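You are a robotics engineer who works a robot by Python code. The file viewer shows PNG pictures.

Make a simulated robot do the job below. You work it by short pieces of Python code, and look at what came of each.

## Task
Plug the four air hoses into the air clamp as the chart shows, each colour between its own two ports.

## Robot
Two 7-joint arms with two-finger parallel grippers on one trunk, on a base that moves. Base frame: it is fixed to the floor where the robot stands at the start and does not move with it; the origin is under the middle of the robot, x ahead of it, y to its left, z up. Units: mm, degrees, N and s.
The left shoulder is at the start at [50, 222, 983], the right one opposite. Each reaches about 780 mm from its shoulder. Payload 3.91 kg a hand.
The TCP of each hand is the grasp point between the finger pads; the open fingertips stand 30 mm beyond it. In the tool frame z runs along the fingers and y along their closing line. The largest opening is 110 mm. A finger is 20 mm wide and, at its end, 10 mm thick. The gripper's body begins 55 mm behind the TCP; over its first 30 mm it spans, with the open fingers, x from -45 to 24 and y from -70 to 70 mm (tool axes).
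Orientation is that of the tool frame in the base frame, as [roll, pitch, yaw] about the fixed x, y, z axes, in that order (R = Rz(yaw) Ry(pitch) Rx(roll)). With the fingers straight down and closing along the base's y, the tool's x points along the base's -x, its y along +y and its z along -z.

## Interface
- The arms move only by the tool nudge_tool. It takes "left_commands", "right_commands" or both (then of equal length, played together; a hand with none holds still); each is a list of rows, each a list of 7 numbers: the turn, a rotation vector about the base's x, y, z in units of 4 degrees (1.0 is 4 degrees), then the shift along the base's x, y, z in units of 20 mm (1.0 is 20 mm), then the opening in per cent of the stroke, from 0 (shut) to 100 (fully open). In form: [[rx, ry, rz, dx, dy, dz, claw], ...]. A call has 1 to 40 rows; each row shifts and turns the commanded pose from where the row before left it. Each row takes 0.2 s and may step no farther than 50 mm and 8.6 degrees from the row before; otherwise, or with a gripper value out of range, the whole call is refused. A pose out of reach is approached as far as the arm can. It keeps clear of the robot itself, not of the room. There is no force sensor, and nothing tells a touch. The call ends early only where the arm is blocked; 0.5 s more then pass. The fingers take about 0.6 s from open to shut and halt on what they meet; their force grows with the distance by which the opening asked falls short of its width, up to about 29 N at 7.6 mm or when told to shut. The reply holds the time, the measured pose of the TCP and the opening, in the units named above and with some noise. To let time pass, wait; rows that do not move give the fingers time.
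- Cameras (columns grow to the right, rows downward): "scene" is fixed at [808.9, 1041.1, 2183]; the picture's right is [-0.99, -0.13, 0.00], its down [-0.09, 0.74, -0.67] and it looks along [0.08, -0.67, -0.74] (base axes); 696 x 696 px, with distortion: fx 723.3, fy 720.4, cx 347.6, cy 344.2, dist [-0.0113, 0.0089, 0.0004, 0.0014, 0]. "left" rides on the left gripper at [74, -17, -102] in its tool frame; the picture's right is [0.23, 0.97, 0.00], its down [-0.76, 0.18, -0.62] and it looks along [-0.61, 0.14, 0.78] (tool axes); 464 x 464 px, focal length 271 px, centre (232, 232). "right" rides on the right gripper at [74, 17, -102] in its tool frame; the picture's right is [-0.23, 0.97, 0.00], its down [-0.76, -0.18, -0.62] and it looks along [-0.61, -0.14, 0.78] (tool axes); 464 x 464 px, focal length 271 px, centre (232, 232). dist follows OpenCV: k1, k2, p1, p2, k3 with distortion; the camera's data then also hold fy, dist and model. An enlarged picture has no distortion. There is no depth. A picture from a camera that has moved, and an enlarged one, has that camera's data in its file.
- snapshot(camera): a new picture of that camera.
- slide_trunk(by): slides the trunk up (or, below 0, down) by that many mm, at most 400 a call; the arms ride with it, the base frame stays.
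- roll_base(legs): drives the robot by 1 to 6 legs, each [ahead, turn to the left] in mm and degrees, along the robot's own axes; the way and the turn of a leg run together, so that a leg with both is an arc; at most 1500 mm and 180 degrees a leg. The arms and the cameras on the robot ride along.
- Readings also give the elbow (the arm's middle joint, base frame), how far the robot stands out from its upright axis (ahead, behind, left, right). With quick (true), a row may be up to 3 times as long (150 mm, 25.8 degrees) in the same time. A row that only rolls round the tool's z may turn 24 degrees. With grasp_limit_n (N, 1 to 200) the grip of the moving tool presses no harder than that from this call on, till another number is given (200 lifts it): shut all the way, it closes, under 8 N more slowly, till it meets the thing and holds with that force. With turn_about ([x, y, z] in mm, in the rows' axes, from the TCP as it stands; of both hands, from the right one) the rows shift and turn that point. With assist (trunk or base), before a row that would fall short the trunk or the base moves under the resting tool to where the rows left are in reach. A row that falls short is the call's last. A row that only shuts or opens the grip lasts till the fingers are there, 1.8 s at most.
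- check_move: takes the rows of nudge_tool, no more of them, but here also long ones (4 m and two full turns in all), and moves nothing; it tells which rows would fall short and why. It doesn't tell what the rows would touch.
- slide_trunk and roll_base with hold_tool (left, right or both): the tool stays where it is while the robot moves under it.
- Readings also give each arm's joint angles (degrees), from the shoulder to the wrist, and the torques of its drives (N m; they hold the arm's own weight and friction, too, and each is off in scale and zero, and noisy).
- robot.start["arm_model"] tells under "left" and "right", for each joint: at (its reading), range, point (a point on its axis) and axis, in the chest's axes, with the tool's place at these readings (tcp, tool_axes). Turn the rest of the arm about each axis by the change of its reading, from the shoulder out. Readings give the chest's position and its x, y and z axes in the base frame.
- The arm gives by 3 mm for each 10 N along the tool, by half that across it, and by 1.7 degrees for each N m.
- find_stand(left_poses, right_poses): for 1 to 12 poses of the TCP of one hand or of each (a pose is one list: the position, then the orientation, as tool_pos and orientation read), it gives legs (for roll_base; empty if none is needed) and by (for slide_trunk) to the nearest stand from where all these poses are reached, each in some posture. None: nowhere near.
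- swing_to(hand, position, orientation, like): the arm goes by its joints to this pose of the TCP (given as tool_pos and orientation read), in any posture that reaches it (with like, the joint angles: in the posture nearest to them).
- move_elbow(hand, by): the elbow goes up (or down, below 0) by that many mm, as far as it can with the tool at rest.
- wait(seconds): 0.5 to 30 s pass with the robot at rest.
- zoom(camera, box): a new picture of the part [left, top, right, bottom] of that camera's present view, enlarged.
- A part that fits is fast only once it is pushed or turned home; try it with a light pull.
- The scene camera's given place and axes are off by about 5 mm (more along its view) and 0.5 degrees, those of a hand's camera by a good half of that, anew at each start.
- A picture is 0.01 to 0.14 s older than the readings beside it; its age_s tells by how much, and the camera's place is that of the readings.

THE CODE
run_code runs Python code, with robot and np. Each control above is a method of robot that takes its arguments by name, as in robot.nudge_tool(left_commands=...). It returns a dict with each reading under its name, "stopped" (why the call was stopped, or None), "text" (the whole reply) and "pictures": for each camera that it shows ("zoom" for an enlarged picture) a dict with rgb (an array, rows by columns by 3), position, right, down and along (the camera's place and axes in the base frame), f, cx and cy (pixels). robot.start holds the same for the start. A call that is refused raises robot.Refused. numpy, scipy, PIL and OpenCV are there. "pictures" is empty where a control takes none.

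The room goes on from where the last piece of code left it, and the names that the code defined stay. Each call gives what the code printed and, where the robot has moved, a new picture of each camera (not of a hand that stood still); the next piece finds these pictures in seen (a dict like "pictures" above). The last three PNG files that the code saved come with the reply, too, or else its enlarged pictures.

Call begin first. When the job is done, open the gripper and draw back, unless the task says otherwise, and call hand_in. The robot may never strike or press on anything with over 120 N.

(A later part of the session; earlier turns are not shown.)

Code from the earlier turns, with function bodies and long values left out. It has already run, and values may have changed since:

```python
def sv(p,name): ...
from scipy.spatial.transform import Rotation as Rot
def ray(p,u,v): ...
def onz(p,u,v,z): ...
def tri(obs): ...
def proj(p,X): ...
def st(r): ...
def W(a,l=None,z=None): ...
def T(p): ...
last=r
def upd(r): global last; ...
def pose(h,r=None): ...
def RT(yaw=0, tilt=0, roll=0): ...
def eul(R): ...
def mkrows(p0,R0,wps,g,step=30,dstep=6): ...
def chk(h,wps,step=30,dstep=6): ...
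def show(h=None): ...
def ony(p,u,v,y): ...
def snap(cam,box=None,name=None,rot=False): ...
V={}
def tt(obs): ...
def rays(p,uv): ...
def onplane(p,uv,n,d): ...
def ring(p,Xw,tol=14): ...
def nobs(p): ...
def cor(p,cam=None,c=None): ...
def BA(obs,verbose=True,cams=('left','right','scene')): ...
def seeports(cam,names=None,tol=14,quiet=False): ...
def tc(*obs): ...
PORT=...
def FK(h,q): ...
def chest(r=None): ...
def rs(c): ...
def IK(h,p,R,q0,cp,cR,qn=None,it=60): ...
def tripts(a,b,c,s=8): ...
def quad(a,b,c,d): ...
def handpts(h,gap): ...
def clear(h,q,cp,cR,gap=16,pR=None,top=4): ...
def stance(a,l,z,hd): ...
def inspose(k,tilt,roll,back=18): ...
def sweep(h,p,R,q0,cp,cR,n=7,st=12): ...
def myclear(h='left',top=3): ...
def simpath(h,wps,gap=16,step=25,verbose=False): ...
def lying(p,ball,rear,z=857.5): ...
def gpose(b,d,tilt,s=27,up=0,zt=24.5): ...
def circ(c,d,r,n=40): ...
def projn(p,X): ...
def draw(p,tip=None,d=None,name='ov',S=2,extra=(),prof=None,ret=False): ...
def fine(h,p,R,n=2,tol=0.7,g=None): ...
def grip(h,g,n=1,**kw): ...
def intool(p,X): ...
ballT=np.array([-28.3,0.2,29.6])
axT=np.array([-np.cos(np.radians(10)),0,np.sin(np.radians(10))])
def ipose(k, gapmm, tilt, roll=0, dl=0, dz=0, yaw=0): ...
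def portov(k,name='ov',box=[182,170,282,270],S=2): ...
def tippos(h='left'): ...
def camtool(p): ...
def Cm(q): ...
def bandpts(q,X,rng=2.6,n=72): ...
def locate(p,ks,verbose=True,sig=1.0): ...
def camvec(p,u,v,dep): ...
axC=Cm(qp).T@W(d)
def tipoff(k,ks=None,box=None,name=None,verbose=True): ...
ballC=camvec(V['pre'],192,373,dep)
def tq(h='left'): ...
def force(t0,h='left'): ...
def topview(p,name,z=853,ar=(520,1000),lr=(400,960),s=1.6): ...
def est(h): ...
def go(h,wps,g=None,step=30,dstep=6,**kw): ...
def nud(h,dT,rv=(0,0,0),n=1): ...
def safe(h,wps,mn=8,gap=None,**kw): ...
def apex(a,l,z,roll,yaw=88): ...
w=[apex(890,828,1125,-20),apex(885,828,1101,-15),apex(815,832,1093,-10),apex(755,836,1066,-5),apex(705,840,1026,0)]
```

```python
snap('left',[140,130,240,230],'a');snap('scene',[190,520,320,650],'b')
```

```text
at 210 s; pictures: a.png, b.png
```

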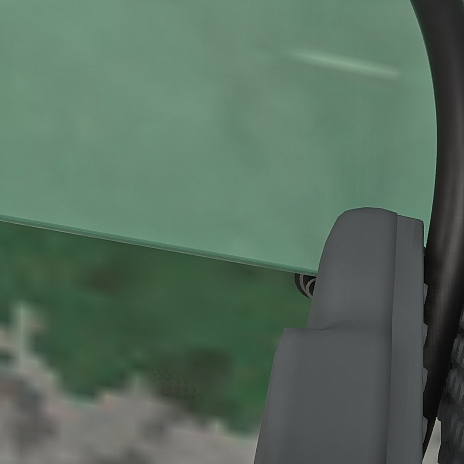

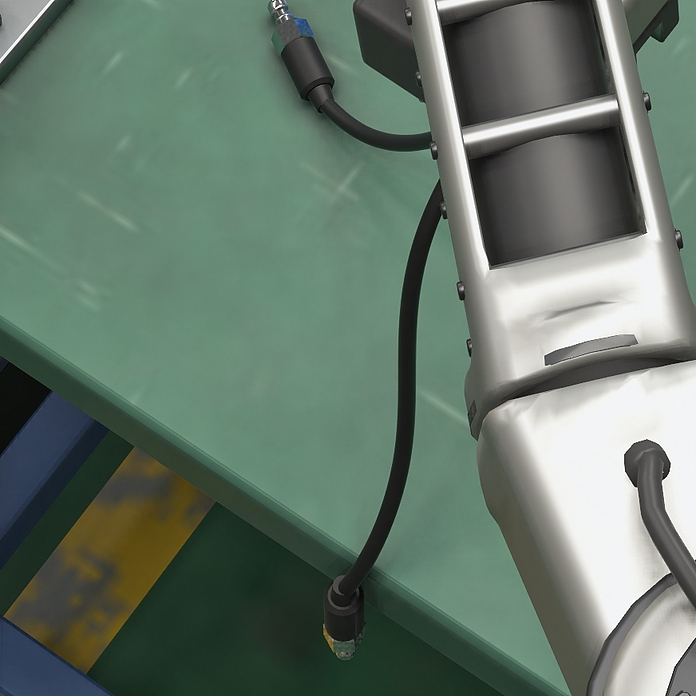

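```python
w=[apex(750,860,1080,-10),apex(790,850,1140,-22),apex(880,820,1135,-22,72)]
print(safe('left',w,step=8,dstep=3));upd(robot.wait(seconds=6))
w=[apex(890,818,1101,-15,72),apex(815,795,1090,-10,72),apex(755,780,1063,-5,72)]
print(safe('left',w,step=8,dstep=3));upd(robot.wait(seconds=1));show('left')
```

```text
([(129, 'body', 'chart'), (144, 'fin', 'pipe'), (150, 'fin', 'chart'), (183, 'cam', 'chart')], [95.0, 104.0, -72.0, 115.0, -90.0, 91.0, -67.0])
([(107, 'body', 'chart'), (111, 'fin', 'pipe'), (138, 'fin', 'chart'), (156, 'cam', 'chart')], [90.0, 109.0, -77.0, 137.0, -84.0, 94.0, -50.0])
left T [ 750.4   779.91 1089.2 ] z [0.082, -0.03, -0.996] x [-0.311, -0.951, 0.003] gap 5.1 elb [ 568.77 1018.94 1232.1 ] q [89.6, 109.1, -76.5, 137.0, -83.2, 94.9, -50.6]
chest [ 344.56  557.77 1227.1 ] base [545.0, 362.2, -54.1] t 230.8
at 231 s; pictures: scene, left
```

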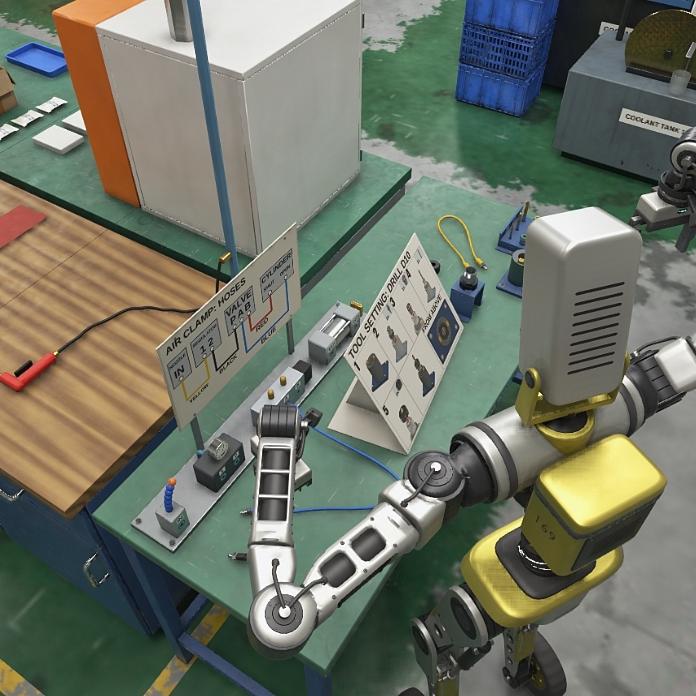

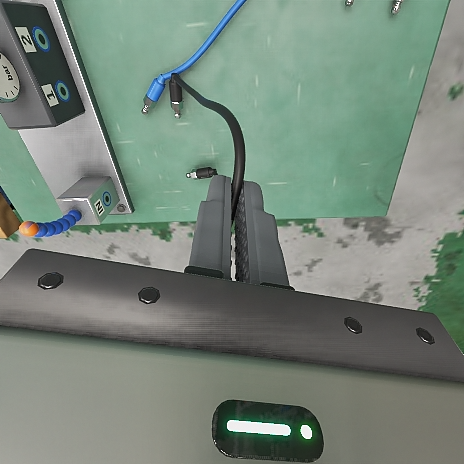

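```python
w=[apex(700,785,1020,0,74),apex(660,795,965,8,76),apex(632,805,900,15,78)]
print(safe('left',w,step=8,dstep=3));show('left')
```

```text
REFUSED left hand would fall short: row 3, 5 (row 3: joint 4 at its end (1 is at the shoulder); short by 12.0 mm and 1.0 degrees; another posture of the arm reaches the last pose; with assist the robot looks for a place from which the rows are in reach) ([(-8, 'ik', 'fail'), (44, 'fin', 'table'), (111, 'body', 'table'), (157, 'cam', 'table')], [73.0, 110.0, -110.0, 141.0, -103.0, 73.0, -41.0])
Traceback (most recent call last):
  File "code59", line 2, in <module>
    print(safe('left',w,step=8,dstep=3));show('left')
          ~~~~^^^^^^^^^^^^^^^^^^^^^^^^^
  File "code51", line 6, in safe
    print('REFUSED',t,s);raise RuntimeError('unsafe')
                         ^^^^^^^^^^^^^^^^^^^^^^^^^^^^
RuntimeError: unsafe
at 231 s; pictures: scene
```

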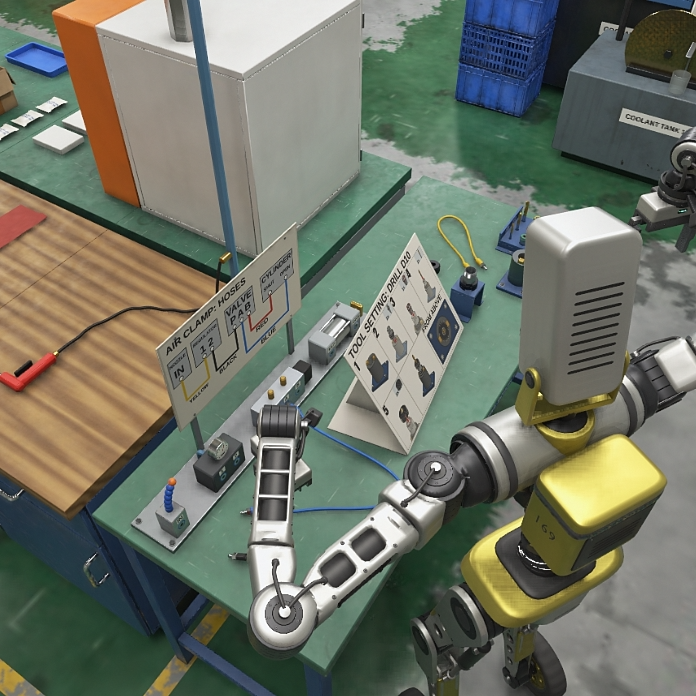

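```python
w=[apex(700,785,1020,12,74),apex(660,795,965,22,76),apex(632,805,900,22,78)]
print(safe('left',w,step=8,dstep=3));show('left')
```

```text
([(43, 'fin', 'table'), (100, 'body', 'table'), (148, 'cam', 'table'), (183, 'body', 'pipe')], [69.0, 105.0, -105.0, 136.0, -95.0, 76.0, -43.0])
left T [640.32 804.92 925.6 ] z [-0.367, 0.081, -0.927] x [-0.215, -0.977, 0.0] gap 5.1 elb [ 591.38 1008.08 1244.  ] q [66.1, 105.3, -101.5, 136.5, -94.3, 76.4, -43.3]
chest [ 343.46  558.48 1221.5 ] base [545.0, 362.2, -54.1] t 236.9
at 237 s; pictures: scene, left
```

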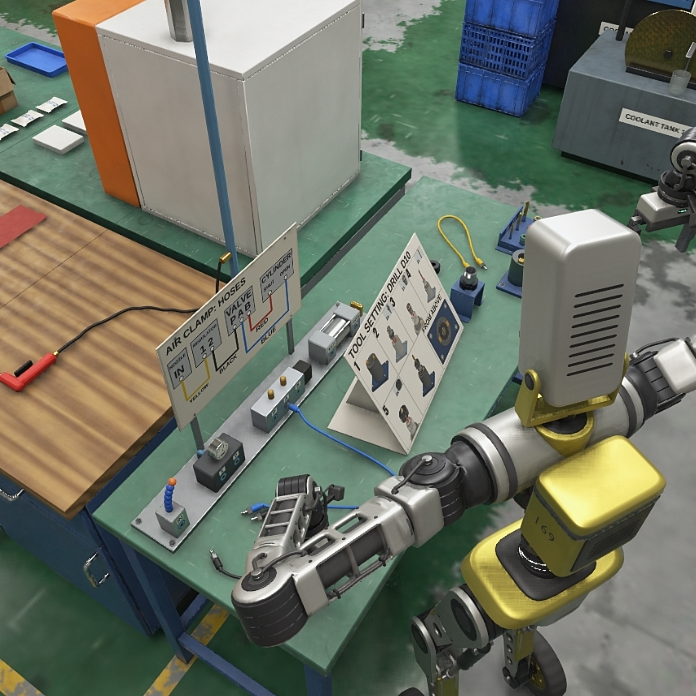

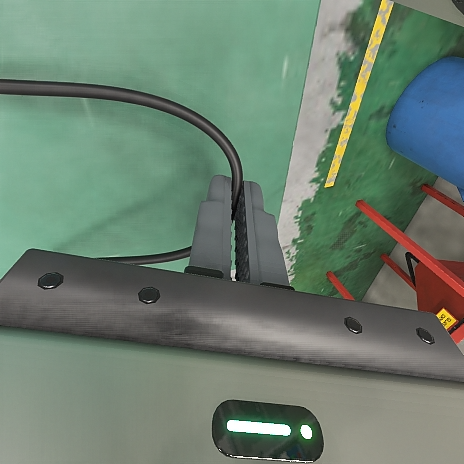

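```python
print(safe('left',[apex(615,808,866,18,78)],step=8,dstep=3))
grip('left',26);p0,R0=pose('left')
print(safe('left',[(p0-R0[:,2]*50,R0),(W(760,800,1000),RT(40,0,5)),(W(800,760,1080),RT(10,0,0))]));show('left')
tv=topview(snap('left'),'top',ar=(600,980),lr=(560,960),s=2)
```

```text
([(9, 'fin', 'table'), (72, 'body', 'table'), (119, 'cam', 'table'), (178, 'fore', 'table')], [62.0, 105.0, -108.0, 138.0, -106.0, 66.0, -39.0])
([(30, 'fin', 'table'), (97, 'body', 'table'), (141, 'body', 'pipe'), (143, 'cam', 'table')], [82.0, 96.0, -73.0, 125.0, -84.0, 96.0, -112.0])
left T [ 799.33  759.47 1078.4 ] z [0.003, 0.001, -1.0] x [-0.984, -0.175, -0.003] gap 28.1 elb [ 629.11  994.11 1235.8 ] q [77.7, 96.1, -69.3, 124.8, -84.2, 96.2, -111.3]
chest [ 344.28  557.65 1226.3 ] base [545.0, 362.2, -54.1] t 243.3
at 243 s; pictures: scene, left, top.png
```

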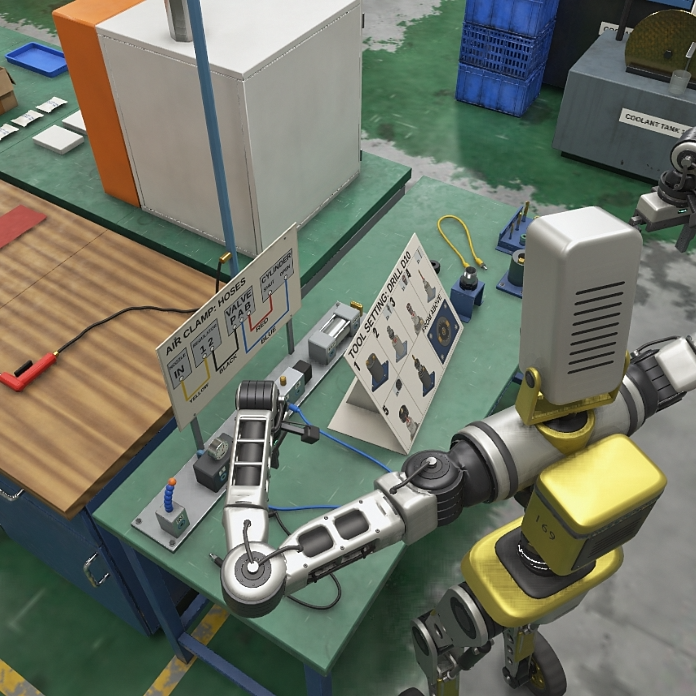

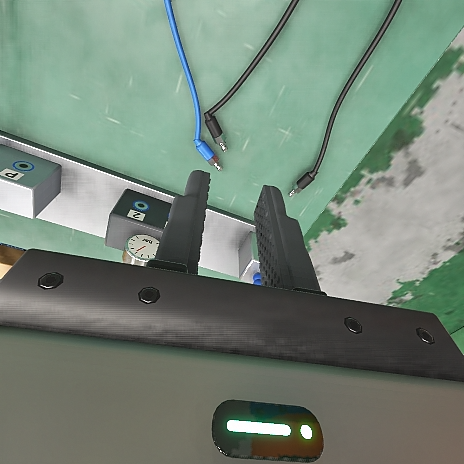

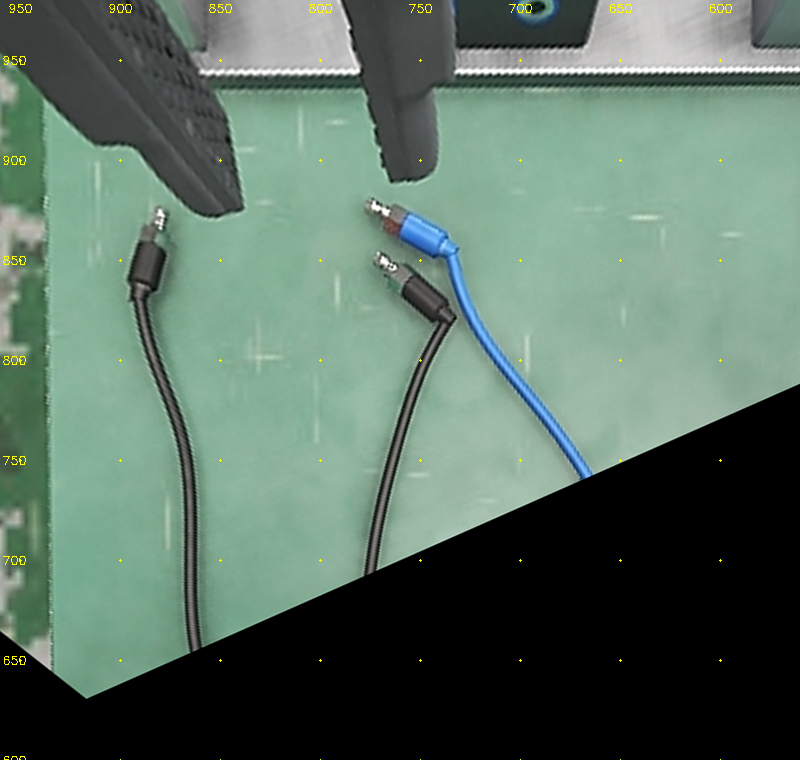

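```python
P=tv(499,371);print(P)
Rg=RT(39,0)
print(safe('left',[(W(P[0],P[1],930),Rg),(W(P[0],P[1],892),Rg)],step=20))
go('left',[(W(P[0],P[1],880.5),Rg)],step=6);print(T(pose('left')[0]))
print(grip('left',0))
print(safe('left',[(W(P[0],P[1]-5,890),Rg),(W(790,650,890),RT(45,0)),(W(765,600,890),RT(35,0)),(W(765,600,884),RT(35,0))],step=10))
grip('left',26)
print(safe('left',[(W(765,600,930),RT(35,0)),(W(780,660,1030),RT(25,0))],step=20));show('left')
tv=topview(snap('left'),'top',ar=(600,980),lr=(460,860),s=2)
```

```text
[794.5 710.5 853. ]
([(12, 'fin', 'table'), (92, 'body', 'reg'), (97, 'body', 'table'), (101, 'body', 'gauge')], [60.0, 81.0, -88.0, 119.0, -108.0, 68.0, -71.0])
[794.21 709.86 880.2 ]
5.2
([(4, 'fin', 'table'), (39, 'cam', 'card'), (60, 'body', 'card'), (70, 'fore', 'card')], [62.0, 61.0, -90.0, 118.0, -114.0, 75.0, -55.0])
([(28, 'fin', 'table'), (44, 'cam', 'card'), (47, 'body', 'card'), (71, 'fore', 'card')], [82.0, 78.0, -83.0, 128.0, -92.0, 90.0, -76.0])
left T [ 781.62  659.96 1028.  ] z [0.002, -0.005, -1.0] x [-0.906, -0.424, 0.0] gap 28.0 elb [ 709.1   938.29 1217.5 ] q [79.7, 78.2, -80.7, 128.0, -92.4, 90.4, -76.0]
chest [ 343.4   558.12 1227.9 ] base [545.0, 362.2, -54.1] t 255.5
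at 255 s; pictures: scene, left, top.png
```

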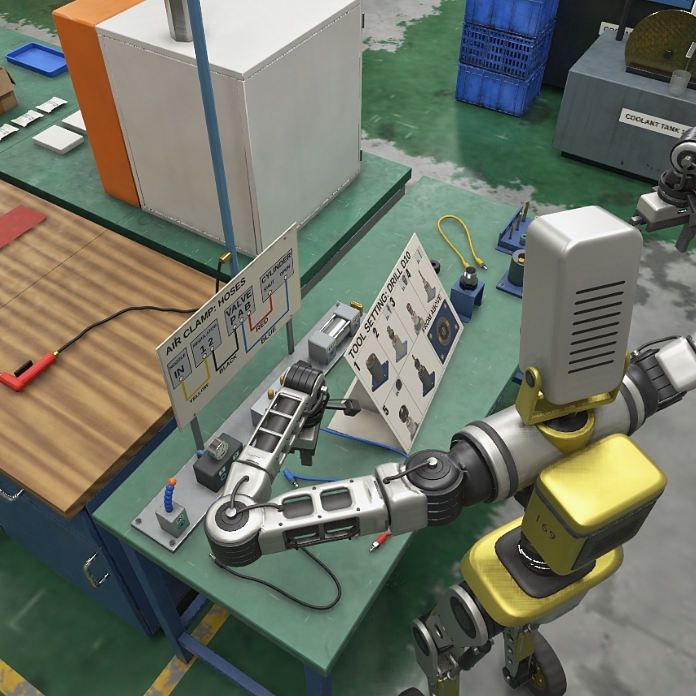

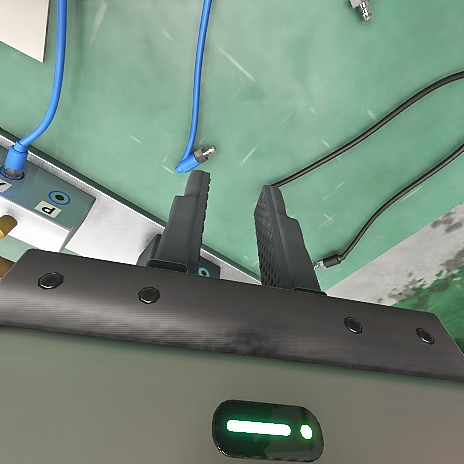

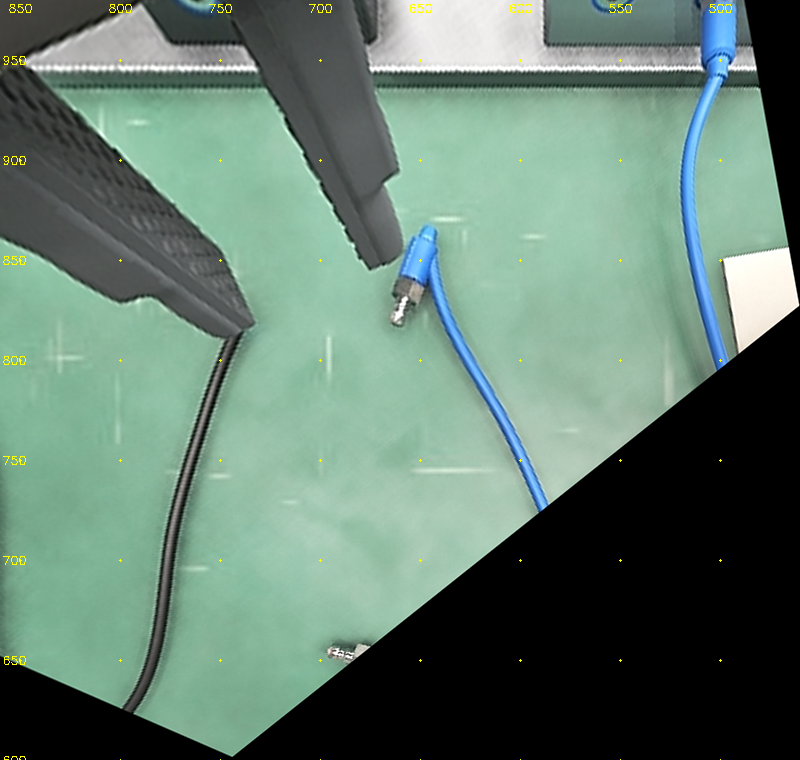

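```python
snap('left',[155,115,235,195],'a');snap('scene',[250,420,366,536],'b')
```

```text
at 255 s; pictures: a.png, b.png
```

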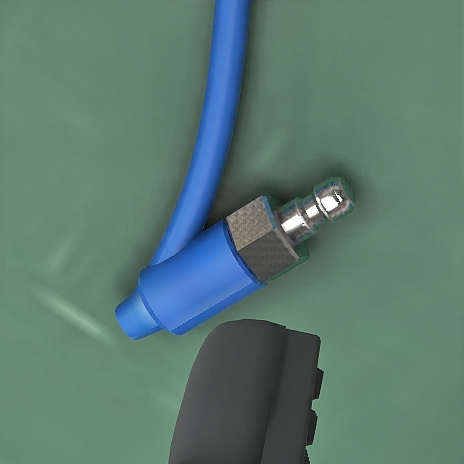

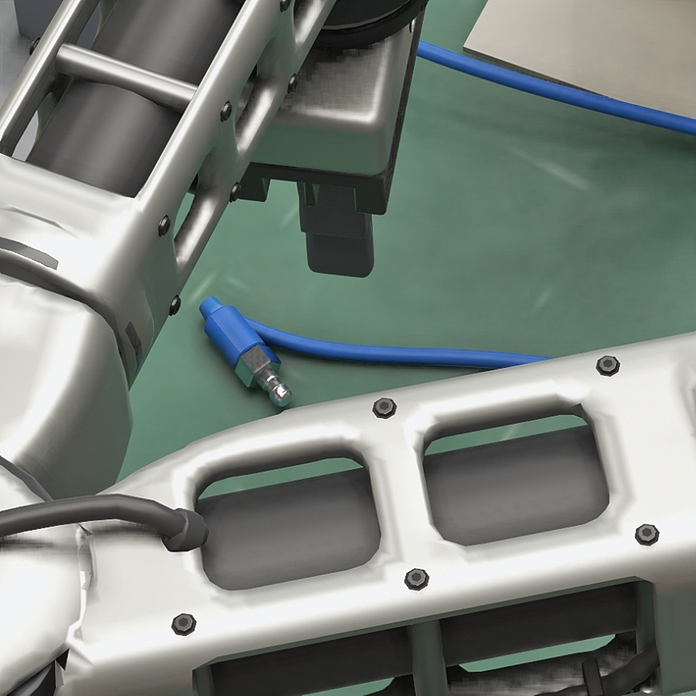

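```python
P=tv(457,319);print(P)
Rg=RT(25,0)
print(safe('left',[(W(P[0],P[1],930),Rg),(W(P[0],P[1],892),Rg)],step=20,g=22))
go('left',[(W(P[0],P[1],880.5),Rg)],step=6);print(T(pose('left')[0]))
print(grip('left',0))
print(safe('left',[(W(P[0],P[1],945),Rg),(W(P[0]+10,P[1]+10,945),Rg)],step=8));upd(robot.wait(seconds=3))
snap('left',[150,150,310,310],'a')
```

```text
[820.5 631.5 853. ]
([(12, 'fin', 'table'), (68, 'cam', 'card'), (78, 'body', 'valve'), (83, 'body', 'card')], [66.0, 66.0, -90.0, 110.0, -107.0, 73.0, -79.0])
[821.55 631.36 882.1 ]
5.0
([(23, 'fin', 'table'), (68, 'cam', 'card'), (82, 'body', 'valve'), (84, 'body', 'card')], [74.0, 69.0, -90.0, 113.0, -101.0, 79.0, -81.0])
at 266 s; pictures: scene, left, a.png
```

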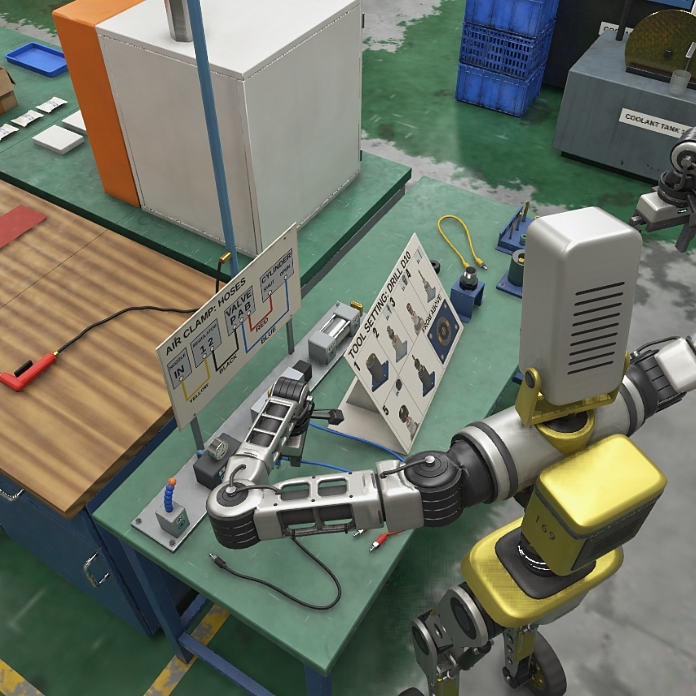

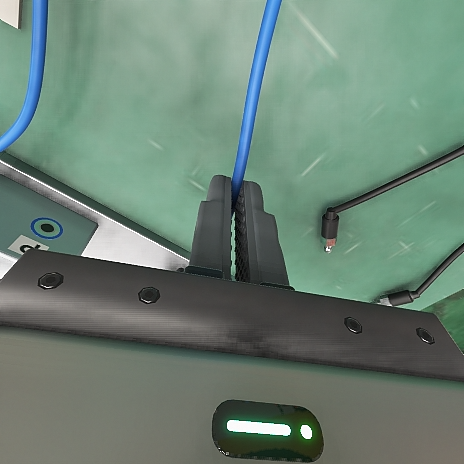

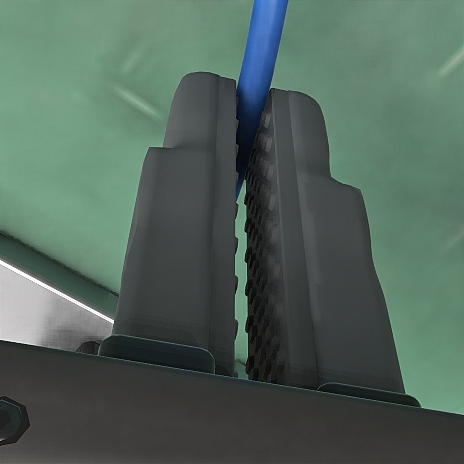

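```python
p0=T(pose('left')[0]);dv=np.array([np.cos(np.radians(25)),np.sin(np.radians(25)),0])
def at(s,z): 
    x=p0-dv*s;return (W(x[0],x[1],z),Rg)
print(safe('left',[at(0,932),at(15,924),at(35,911),at(52,896),at(62,884)],step=5))
grip('left',22)
print(safe('left',[at(62,930),(W(780,650,1000),RT(25,0))],step=20));show('left')
tv=topview(snap('left'),'top',ar=(700,940),lr=(520,760),s=3)
```

```text
([(4, 'fin', 'table'), (63, 'cam', 'card'), (71, 'body', 'card'), (84, 'fore', 'card')], [66.0, 64.0, -94.0, 118.0, -112.0, 73.0, -68.0])
([(27, 'fin', 'table'), (59, 'body', 'card'), (65, 'cam', 'card'), (83, 'fore', 'card')], [78.0, 76.0, -84.0, 127.0, -96.0, 87.0, -74.0])
left T [ 781.02  651.07 1001.  ] z [-0.0, 0.0, -1.0] x [-0.906, -0.423, 0.0] gap 24.0 elb [ 715.39  931.18 1208.5 ] q [79.1, 75.9, -85.4, 127.3, -95.8, 86.8, -74.3]
chest [ 344.41  558.81 1224.5 ] base [545.0, 362.2, -54.1] t 277.0
at 277 s; pictures: scene, left, top.png
```

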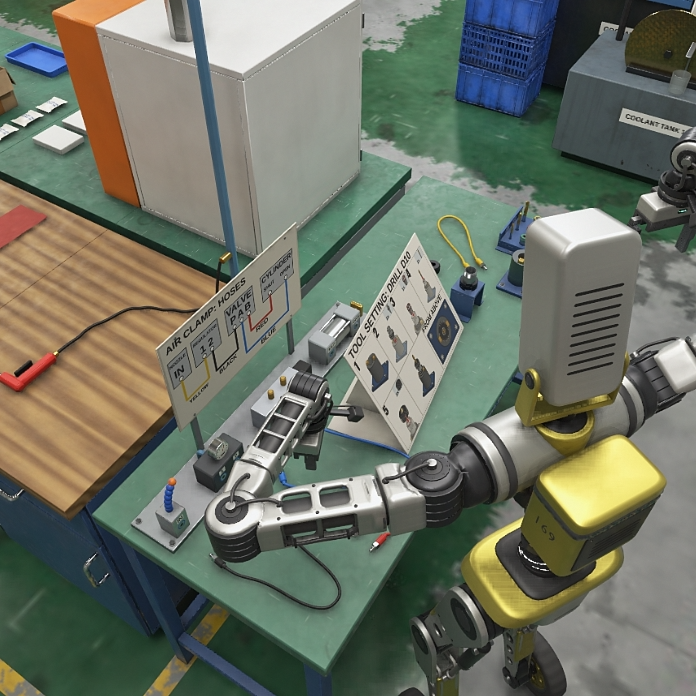

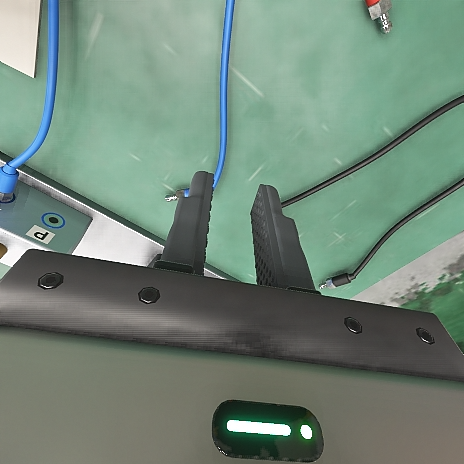

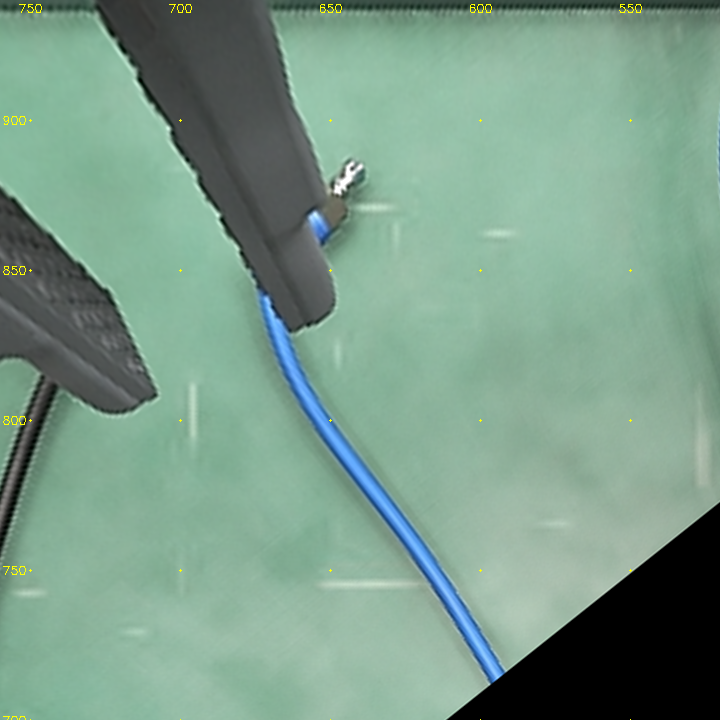

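```python
def ballfor(tilt,s=29,zt=25.5):
    t=np.radians(tilt);ax=np.array([-np.cos(t),0,np.sin(t)]);return np.array([0,0,zt])+ax*s,ax
def ip(k,gapmm,tilt,roll=0,dl=0,dz=0,yaw=0,s=29):
    R=RT(yaw,tilt,roll);return W(PORT[k]+np.array([-gapmm-3.5,dl,dz]))-R@ballfor(tilt,s)[0],R
def simq(q,wps,cp,cR,gap=14,step=40):
    p0,R0=wps[0];q,e=IK('left',p0,R0,q,cp,cR);worst={};qs=[q]
    if e>1:return None
    for row in mkrows(p0,R0,wps[1:],0,step,12):
        p0=p0+np.array(row[3:6])*20;R0=Rot.from_rotvec(np.array(row[:3])*4,degrees=True).as_matrix()@R0
        q,e=IK('left',p0,R0,q,cp,cR,it=15);qs.append(q)
        for d,a,b in clear('left',q,cp,cR,gap,top=5):
            if a=='fin' and b=='table':continue
            worst[(a,b)]=min(d,worst.get((a,b),999))
        if e>1: worst[('ik','fail')]=-round(e)
    return sorted([(d,)+k for k,d in worst.items()])[:4],np.round(qs[0]).astype(int).tolist(),np.round(q).astype(int).tolist()
def pathOPEN(tilt,roll,s=31):
    b=np.array([880,644,858.]);d=np.array([np.cos(-.6),np.sin(-.6),0])
    return [gpose(b,d,tilt,s=s),gpose(b,d,tilt,s=s,up=50),ip('P',6,tilt,roll,dz=35,dl=30,s=s),ip('B',6,tilt,roll,dz=35,s=s),ip('OPEN',6,tilt,roll,dl=60,dz=25,s=s),ip('OPEN',6,tilt,roll,s=s)]
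import time;t_=time.time()
for S in [(350,250,1240,-35),(380,280,1240,-35),(400,250,1240,-25),(370,300,1240,-45),(400,330,1240,-45)]:
    cp_,cR_=stance(*S)
    for tilt,roll in [(-12,0),(-12,-10)]:
        w=pathOPEN(tilt,roll)
        for q0 in ([100,40,-120,80,-60,60,-150],[95,40,-135,80,-50,50,-150]):
            r_=simq(np.array(q0,float),w[::-1],cp_,cR_)
            print(S,tilt,roll,r_)
print(time.time()-t_)
```

```text
(350, 250, 1240, -35) -12 0 ([(-27, 'ik', 'fail'), (5, 'cam', 'card'), (25, 'fin', 'cyl'), (30, 'body', 'reg')], [98, 43, -132, 76, -61, 63, -125], [100, 103, -132, 81, -92, 70, -172])
(350, 250, 1240, -35) -12 0 ([(-28, 'ik', 'fail'), (5, 'cam', 'card'), (25, 'fin', 'cyl'), (30, 'body', 'reg')], [103, 38, -144, 76, -51, 58, -129], [101, 103, -132, 81, -92, 70, -172])
(350, 250, 1240, -35) -12 -10 ([(-27, 'ik', 'fail'), (8, 'cam', 'card'), (23, 'fin', 'cyl'), (30, 'body', 'reg')], [96, 50, -129, 80, -60, 57, -131], [99, 103, -131, 81, -91, 69, -172])
(350, 250, 1240, -35) -12 -10 ([(-28, 'ik', 'fail'), (8, 'cam', 'card'), (23, 'fin', 'cyl'), (30, 'body', 'reg')], [103, 45, -141, 80, -50, 52, -136], [101, 103, -132, 81, -92, 70, -172])
(380, 280, 1240, -35) -12 0 ([(-19, 'ik', 'fail'), (5, 'cam', 'card'), (25, 'fin', 'cyl'), (27, 'body', 'reg')], [99, 39, -132, 80, -62, 61, -118], [90, 106, -124, 92, -94, 68, -172])
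(380, 280, 1240, -35) -12 0 ([(-19, 'ik', 'fail'), (5, 'cam', 'card'), (25, 'fin', 'cyl'), (27, 'body', 'reg')], [104, 34, -144, 80, -51, 54, -123], [91, 106, -124, 92, -95, 68, -172])
(380, 280, 1240, -35) -12 -10 ([(-19, 'ik', 'fail'), (8, 'cam', 'card'), (23, 'fin', 'cyl'), (26, 'body', 'gauge')], [98, 47, -130, 85, -62, 53, -123], [88, 105, -123, 92, -94, 67, -172])
(380, 280, 1240, -35) -12 -10 ([(-19, 'ik', 'fail'), (8, 'cam', 'card'), (23, 'fin', 'cyl'), (26, 'body', 'gauge')], [104, 42, -142, 85, -51, 48, -128], [90, 106, -124, 92, -94, 68, -172])
(400, 250, 1240, -25) -12 0 ([(-20, 'ik', 'fail'), (5, 'cam', 'card'), (25, 'fin', 'cyl'), (27, 'body', 'reg')], [97, 30, -130, 78, -62, 62, -120], [109, 96, -140, 90, -95, 70, -172])
(400, 250, 1240, -25) -12 0 ([(-20, 'ik', 'fail'), (5, 'cam', 'card'), (25, 'fin', 'cyl'), (27, 'body', 'reg')], [102, 25, -141, 78, -51, 56, -124], [110, 96, -141, 90, -95, 70, -172])
(400, 250, 1240, -25) -12 -10 ([(-20, 'ik', 'fail'), (8, 'cam', 'card'), (23, 'fin', 'cyl'), (27, 'body', 'gauge')], [96, 37, -127, 83, -61, 55, -125], [104, 95, -136, 90, -94, 69, -172])
(400, 250, 1240, -25) -12 -10 ([(-20, 'ik', 'fail'), (8, 'cam', 'card'), (23, 'fin', 'cyl'), (27, 'body', 'gauge')], [102, 32, -138, 83, -51, 49, -130], [110, 96, -141, 90, -95, 70, -172])
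(370, 300, 1240, -45) -12 0 ([(-20, 'ik', 'fail'), (5, 'cam', 'card'), (25, 'fin', 'cyl'), (27, 'body', 'reg')], [102, 52, -136, 86, -65, 59, -115], [82, 117, -121, 94, -92, 64, -172])
(370, 300, 1240, -45) -12 0 ([(-20, 'ik', 'fail'), (5, 'cam', 'card'), (25, 'fin', 'cyl'), (27, 'body', 'reg')], [108, 47, -147, 86, -56, 54, -119], [83, 117, -121, 94, -92, 64, -172])
(370, 300, 1240, -45) -12 -10 ([(-20, 'ik', 'fail'), (8, 'cam', 'card'), (23, 'fin', 'cyl'), (27, 'body', 'gauge')], [101, 60, -133, 90, -65, 52, -121], [82, 116, -121, 94, -92, 63, -172])
(370, 300, 1240, -45) -12 -10 ([(-20, 'ik', 'fail'), (8, 'cam', 'card'), (23, 'fin', 'cyl'), (27, 'body', 'gauge')], [109, 54, -147, 90, -55, 46, -125], [82, 117, -121, 94, -92, 63, -172])
(400, 330, 1240, -45) -12 0 ([(-11, 'ik', 'fail'), (5, 'cam', 'card'), (25, 'fin', 'cyl'), (27, 'body', 'reg')], [102, 47, -136, 89, -65, 57, -108], [76, 118, -119, 104, -95, 60, -172])
(400, 330, 1240, -45) -12 0 ([(-11, 'ik', 'fail'), (5, 'cam', 'card'), (25, 'fin', 'cyl'), (27, 'body', 'reg')], [108, 42, -147, 89, -56, 51, -113], [76, 118, -119, 104, -95, 60, -172])
(400, 330, 1240, -45) -12 -10 ([(-11, 'ik', 'fail'), (8, 'cam', 'card'), (23, 'fin', 'cyl'), (25, 'body', 'gauge')], [102, 55, -134, 94, -66, 49, -113], [75, 118, -119, 104, -94, 60, -172])
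(400, 330, 1240, -45) -12 -10 ([(-11, 'ik', 'fail'), (8, 'cam', 'card'), (23, 'fin', 'cyl'), (25, 'body', 'gauge')], [109, 50, -147, 94, -56, 43, -118], [75, 118, -119, 104, -95, 60, -172])
8.315624237060547
at 277 s; pictures: none, as the robot has not moved
```

```python
snap('scene',[400,480,616,696],'hip2')
```

```text
at 277 s; pictures: hip2.png
```

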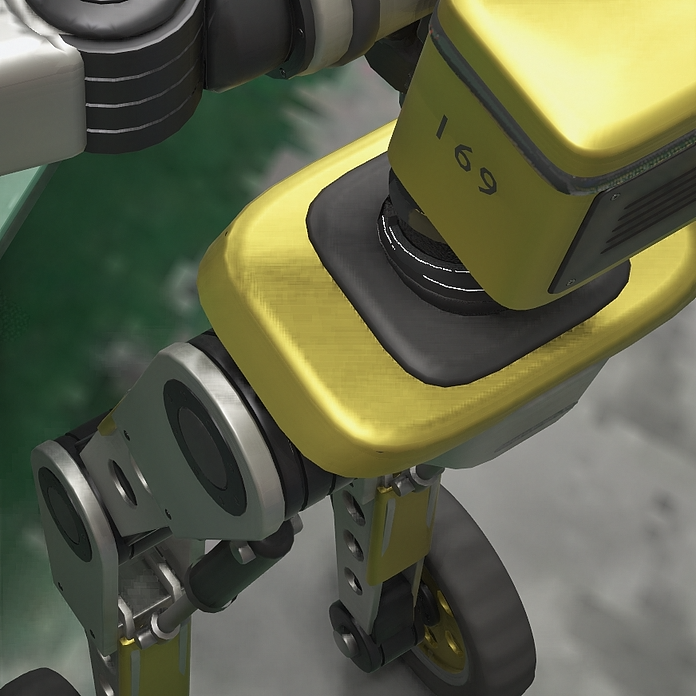

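```python
def inchest(p,cp,cR):
    q=cor(p,'scene');q=dict(q);q['position']=cR.T@(q['position']-cp)
    for k in ('right','down','along'):q[k]=cR.T@q[k]
    return q
q1=inchest(V['hip_s'],*stance(315.3,558.9,1130.9,-0.8));q2=inchest(V['hip2'],*chest())
print('hip disc',tri([(q1,466,642),(q2,205,447)]))
print('cover fl',tri([(q1,392,470),(q2,203,280)]))
print('cover rl',tri([(q1,625,608),(q2,360,476)]))
print('knee',tri([(q1,75,614),(q2,66,510)]))
print(last['stands out'],last['trunk travel left (down, up)'])
```

```text
hip disc (array([ -67.  ,  211.1 , -250.69]), [0.4, 0.4])
cover fl (array([  -3.43,  174.03, -209.73]), [1.3, 1.3])
cover rl (array([-123.21,  160.13, -229.31]), [2.6, 2.6])
knee (array([  168.66,    68.6 , -1036.06]), [19.9, 19.9])
[395.0, 293.0, 569.0, 527.0] [-468.0, 15.0]
at 277 s; pictures: none, as the robot has not moved
```

```python
b=np.array([882,644,858.]);d=np.array([np.cos(-.6),np.sin(-.6),0])
w=[(W(820,670,990),RT(-10,-5)),gpose(b,d,-12,s=31,up=40)]
print(safe('left',w,g=28));show('left')
snap('left',[182,125,282,225],'pre')
```

```text
([(20, 'body', 'gauge'), (40, 'fin', 'table'), (45, 'body', 'reg'), (50, 'fin', 'reg')], [74.0, 61.0, -91.0, 93.0, -93.0, 87.0, -152.0])
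left T [866.26 653.31 919.4 ] z [-0.175, 0.113, -0.978] x [-0.807, 0.553, 0.208] gap 31.2 elb [ 755.95  868.11 1181.1 ] q [72.9, 60.8, -90.5, 92.9, -93.5, 85.5, -152.9]
chest [ 343.6   558.65 1231.7 ] base [545.0, 362.2, -54.1] t 280.2
at 280 s; pictures: scene, left, pre.png
```

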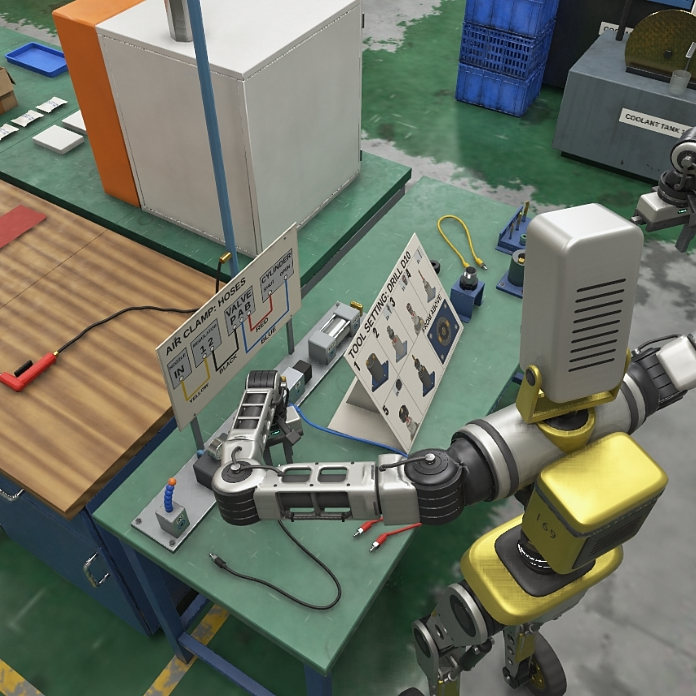

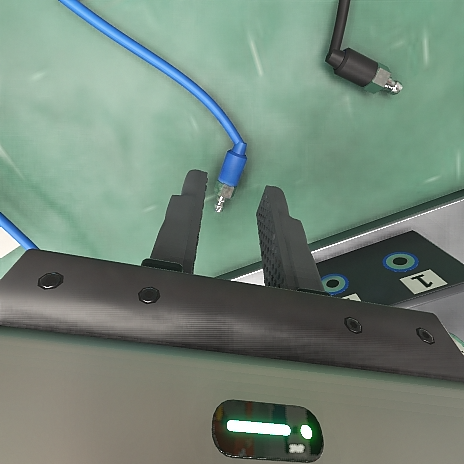

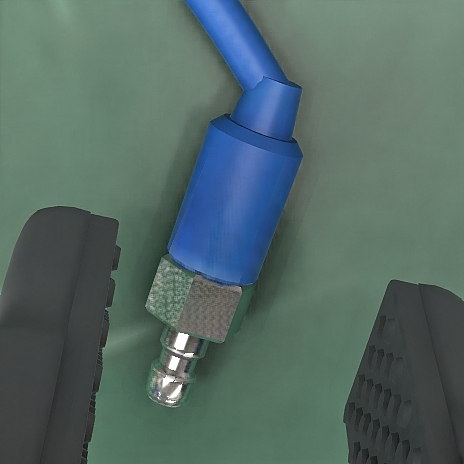

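```python
b,d,yaw,n=lying(V['pre'],(169,387),(263,128),858);print(b,d,yaw,n)
pg,Rg=gpose(b,d,-12,s=32,zt=25)
print(safe('left',[(pg-Rg[:,2]*10,Rg)],step=10))
print(safe('left',[(pg,Rg)],step=5));show('left')
snap('left',[182,160,282,260],'pre')
print(grip('left',0));upd(robot.wait(seconds=0.5))
snap('left',[182,160,282,260],'held0')
```

```text
[880.08 641.95 858.  ] [ 0.75 -0.66  0.  ] -41.03403037199537 41.10741327016057
([(11, 'fin', 'table'), (19, 'body', 'reg'), (21, 'body', 'gauge'), (47, 'fin', 'reg')], [70.0, 60.0, -92.0, 92.0, -96.0, 82.0, -158.0])
([(1, 'fin', 'table'), (15, 'body', 'reg'), (22, 'body', 'gauge'), (47, 'fin', 'reg')], [69.0, 60.0, -93.0, 92.0, -97.0, 81.0, -158.0])
left T [859.26 659.09 882.5 ] z [-0.154, 0.134, -0.979] x [-0.739, 0.642, 0.204] gap 31.2 elb [ 754.01  869.42 1166.3 ] q [69.0, 59.9, -92.5, 92.5, -97.3, 81.0, -158.1]
chest [ 343.6   558.65 1231.7 ] base [545.0, 362.2, -54.1] t 283.3
12.6
at 284 s; pictures: scene, left, pre.png, held0.png
```

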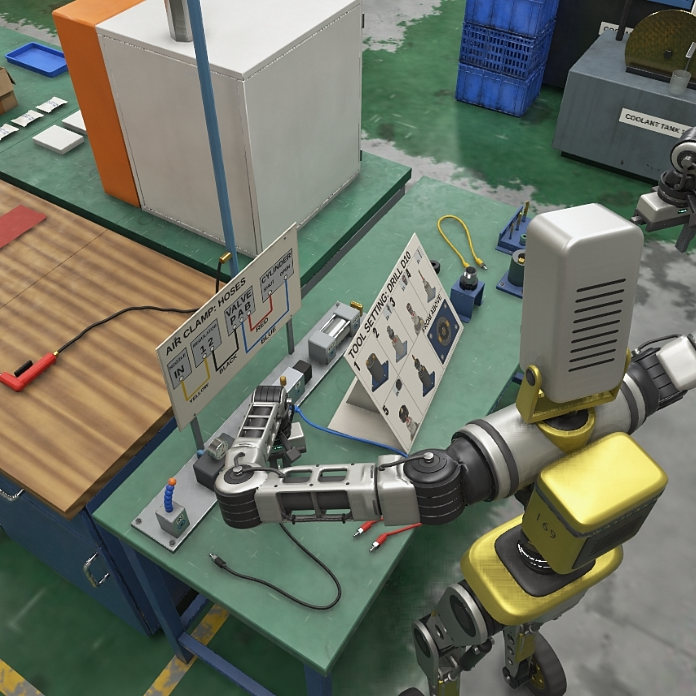

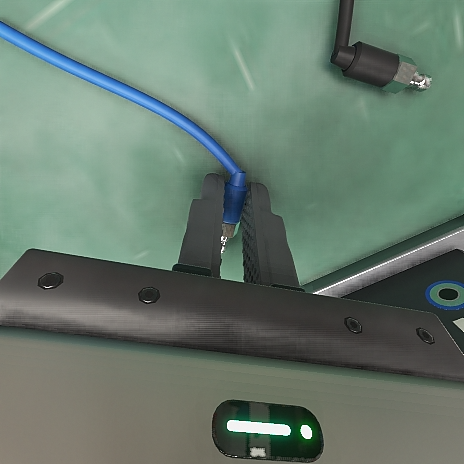

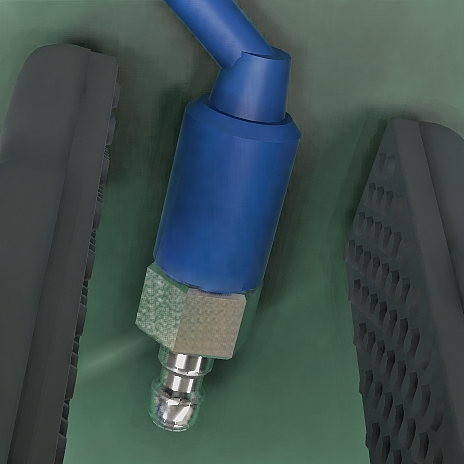

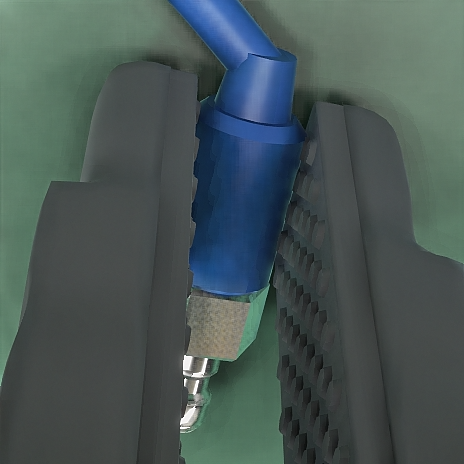

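```python
def setheld(pre,ball,rear,edges,ballheld,z=858):
    global ballC,axC,ballT,axT
    q=cor(V[pre]);B=onz(q,*ball,z);Rr=onz(q,*rear,z)
    (u1,v1),(u2,v2)=edges;o1,d1=ray(q,u1,v1);o2,d2=ray(q,u2,v2);M=onz(q,(u1+u2)/2,(v1+v2)/2,z)
    dia=np.linalg.norm(M-o1)*np.arccos(d1@d2);dep=(B-q['position'])@q['along']
    ballC=camvec(V[pre],*ballheld,dep);p0,R0=V[pre]['tool']
    a=R0.T@(B-Rr);a[1]=0;axT=a/np.linalg.norm(a);axC=Cm(q).T@R0@axT
    ballT=R0.T@(q['position']+Cm(q)@ballC-p0)
    print('dia',dia,'len',np.linalg.norm(B-Rr),'dep',dep,'ballT',ballT,'axT',axT)
setheld('pre',(176,408),(248,115),[(170,185),(285,210)],(183,410))
p0,R0=est('left')
print(safe('left',[(p0+W(-10,0,50),R0),(W(820,640,960),RT(0,-12))],step=15));show('left')
snap('left',[182,160,282,260],'held1')
def simbase(legs,h='left'):
    cp,cR=chest();q=np.array(last[h+'_joint angles']);p,R=pose(h)
    for ah,tu in legs:
        n=int(max(abs(ah)/25,abs(tu)/4))+1;w=999
        for i in range(n):
            cp=cp+cR[:,0]*ah/n;cR=Rot.from_euler('z',tu/n,degrees=True).as_matrix()@cR
            q,e=IK(h,p,R,q,cp,cR,it=20);c=[x for x in clear(h,q,cp,cR,top=6) if x[1] in('fore','upper')];w=min([w]+[x[0] for x in c])
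        print((ah,tu),T(cp).round(),np.round(q).tolist(),round(e,1),'elb',T(cp+cR@FK(h,q)[2][3]).round(),w)
simbase([[-120,0],[0,-55],[315,0],[0,49],[100,0]])
```

```text
dia 14.113924129960786 len 40.282311352602434 dep 164.02788084835473 ballT [-29.87   1.69  18.62] axT [-0.98  0.   -0.2 ]
([(18, 'fin', 'table'), (26, 'body', 'gauge'), (28, 'body', 'reg'), (61, 'fin', 'reg')], [74.0, 67.0, -87.0, 106.0, -88.0, 85.0, -113.0])
left T [820.01 640.57 960.4 ] z [-0.208, 0.003, -0.978] x [-0.978, 0.0, 0.208] gap 12.6 elb [ 736.58  899.47 1192.6 ] q [72.8, 67.3, -85.3, 106.5, -88.4, 85.8, -112.3]
chest [ 343.69  558.69 1231.7 ] base [545.0, 362.2, -54.1] t 287.6
(-120, 0) [ 239.  617. 1232.] [77.0, 47.0, -84.0, 72.0, -88.0, 90.0, -126.0] 0.0 elb [ 676.  860. 1183.] 999
(0, -55) [ 239.  617. 1232.] [67.0, 134.0, -106.0, 100.0, -68.0, 65.0, -141.0] 0.0 elb [ 672.  792. 1304.] 999
(315, 0) [ 270.  304. 1232.] [83.0, 147.0, -116.0, 67.0, -75.0, 78.0, -172.0] 100.9 elb [ 649.  532. 1250.] 36
(0, 49) [ 270.  304. 1232.] [98.0, 99.0, -113.0, 83.0, -86.0, 87.0, -161.0] 0.0 elb [ 590.  714. 1220.] 53
(100, 0) [ 352.  246. 1232.] [97.0, 117.0, -109.0, 95.0, -92.0, 89.0, -166.0] 0.0 elb [ 583.  690. 1212.] 999
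at 288 s; pictures: scene, left, held1.png
```

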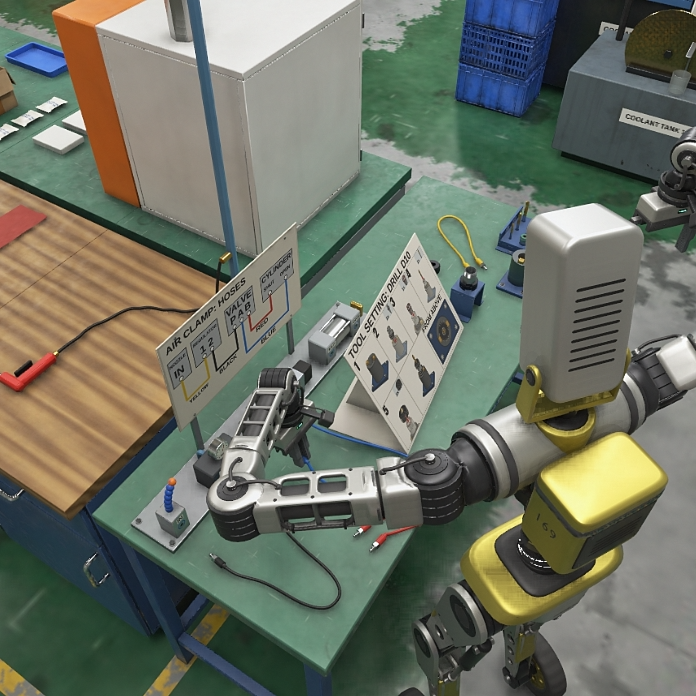

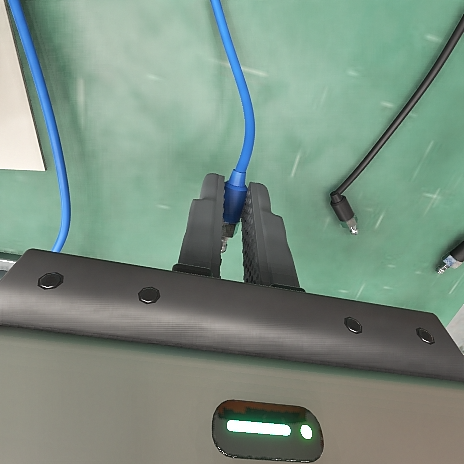

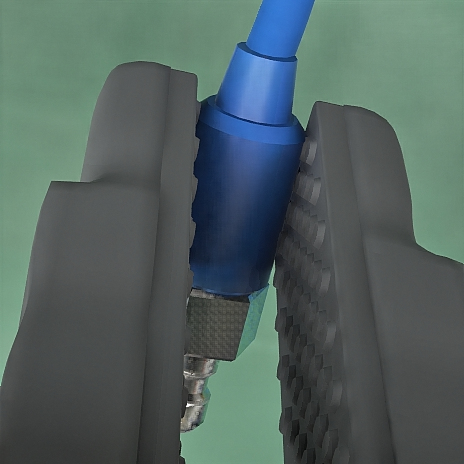

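```python
print(safe('left',[(W(800,610,970),RT(20,-5))],step=15))
legs=[[0,14],[-130,0],[0,-50],[210,0],[0,50],[-85,0],[0,-45],[130,0],[0,25],[65,0]]
simbase(legs)
```

```text
([(52, 'body', 'card'), (67, 'cam', 'card'), (82, 'fin', 'table'), (87, 'fore', 'card')], [74.0, 66.0, -85.0, 115.0, -95.0, 83.0, -82.0])
(0, 14) [ 344.  557. 1225.] [80.0, 45.0, -89.0, 103.0, -93.0, 85.0, -86.0] 0.0 elb [ 717.  887. 1186.] 89
(-130, 0) [ 218.  592. 1225.] [82.0, 26.0, -88.0, 61.0, -91.0, 87.0, -109.0] 0.0 elb [ 619.  827. 1187.] 89
(0, -50) [ 218.  592. 1225.] [74.0, 113.0, -92.0, 107.0, -84.0, 73.0, -102.0] 0.0 elb [ 658.  842. 1251.] 89
(210, 0) [ 306.  401. 1225.] [70.0, 147.0, -105.0, 117.0, -81.0, 64.0, -131.0] 8.3 elb [ 596.  729. 1300.] 83
(0, 50) [ 306.  401. 1225.] [74.0, 66.0, -81.0, 100.0, -93.0, 87.0, -111.0] 0.0 elb [ 612.  821. 1188.] 89
(-85, 0) [ 224.  423. 1225.] [77.0, 51.0, -81.0, 75.0, -93.0, 89.0, -121.0] 0.0 elb [ 580.  783. 1181.] 89
(0, -45) [ 224.  423. 1225.] [67.0, 126.0, -95.0, 102.0, -76.0, 66.0, -129.0] 0.0 elb [ 588.  743. 1286.] 89
(130, 0) [ 289.  310. 1225.] [69.0, 144.0, -105.0, 103.0, -75.0, 64.0, -147.0] 0.0 elb [ 566.  659. 1301.] 89
(0, 25) [ 289.  310. 1225.] [65.0, 108.0, -85.0, 103.0, -83.0, 73.0, -131.0] 0.0 elb [ 571.  737. 1257.] 89
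(65, 0) [ 342.  273. 1225.] [65.0, 120.0, -90.0, 111.0, -82.0, 69.0, -136.0] 0.0 elb [ 570.  712. 1280.] 89
at 289 s; pictures: scene, left
```

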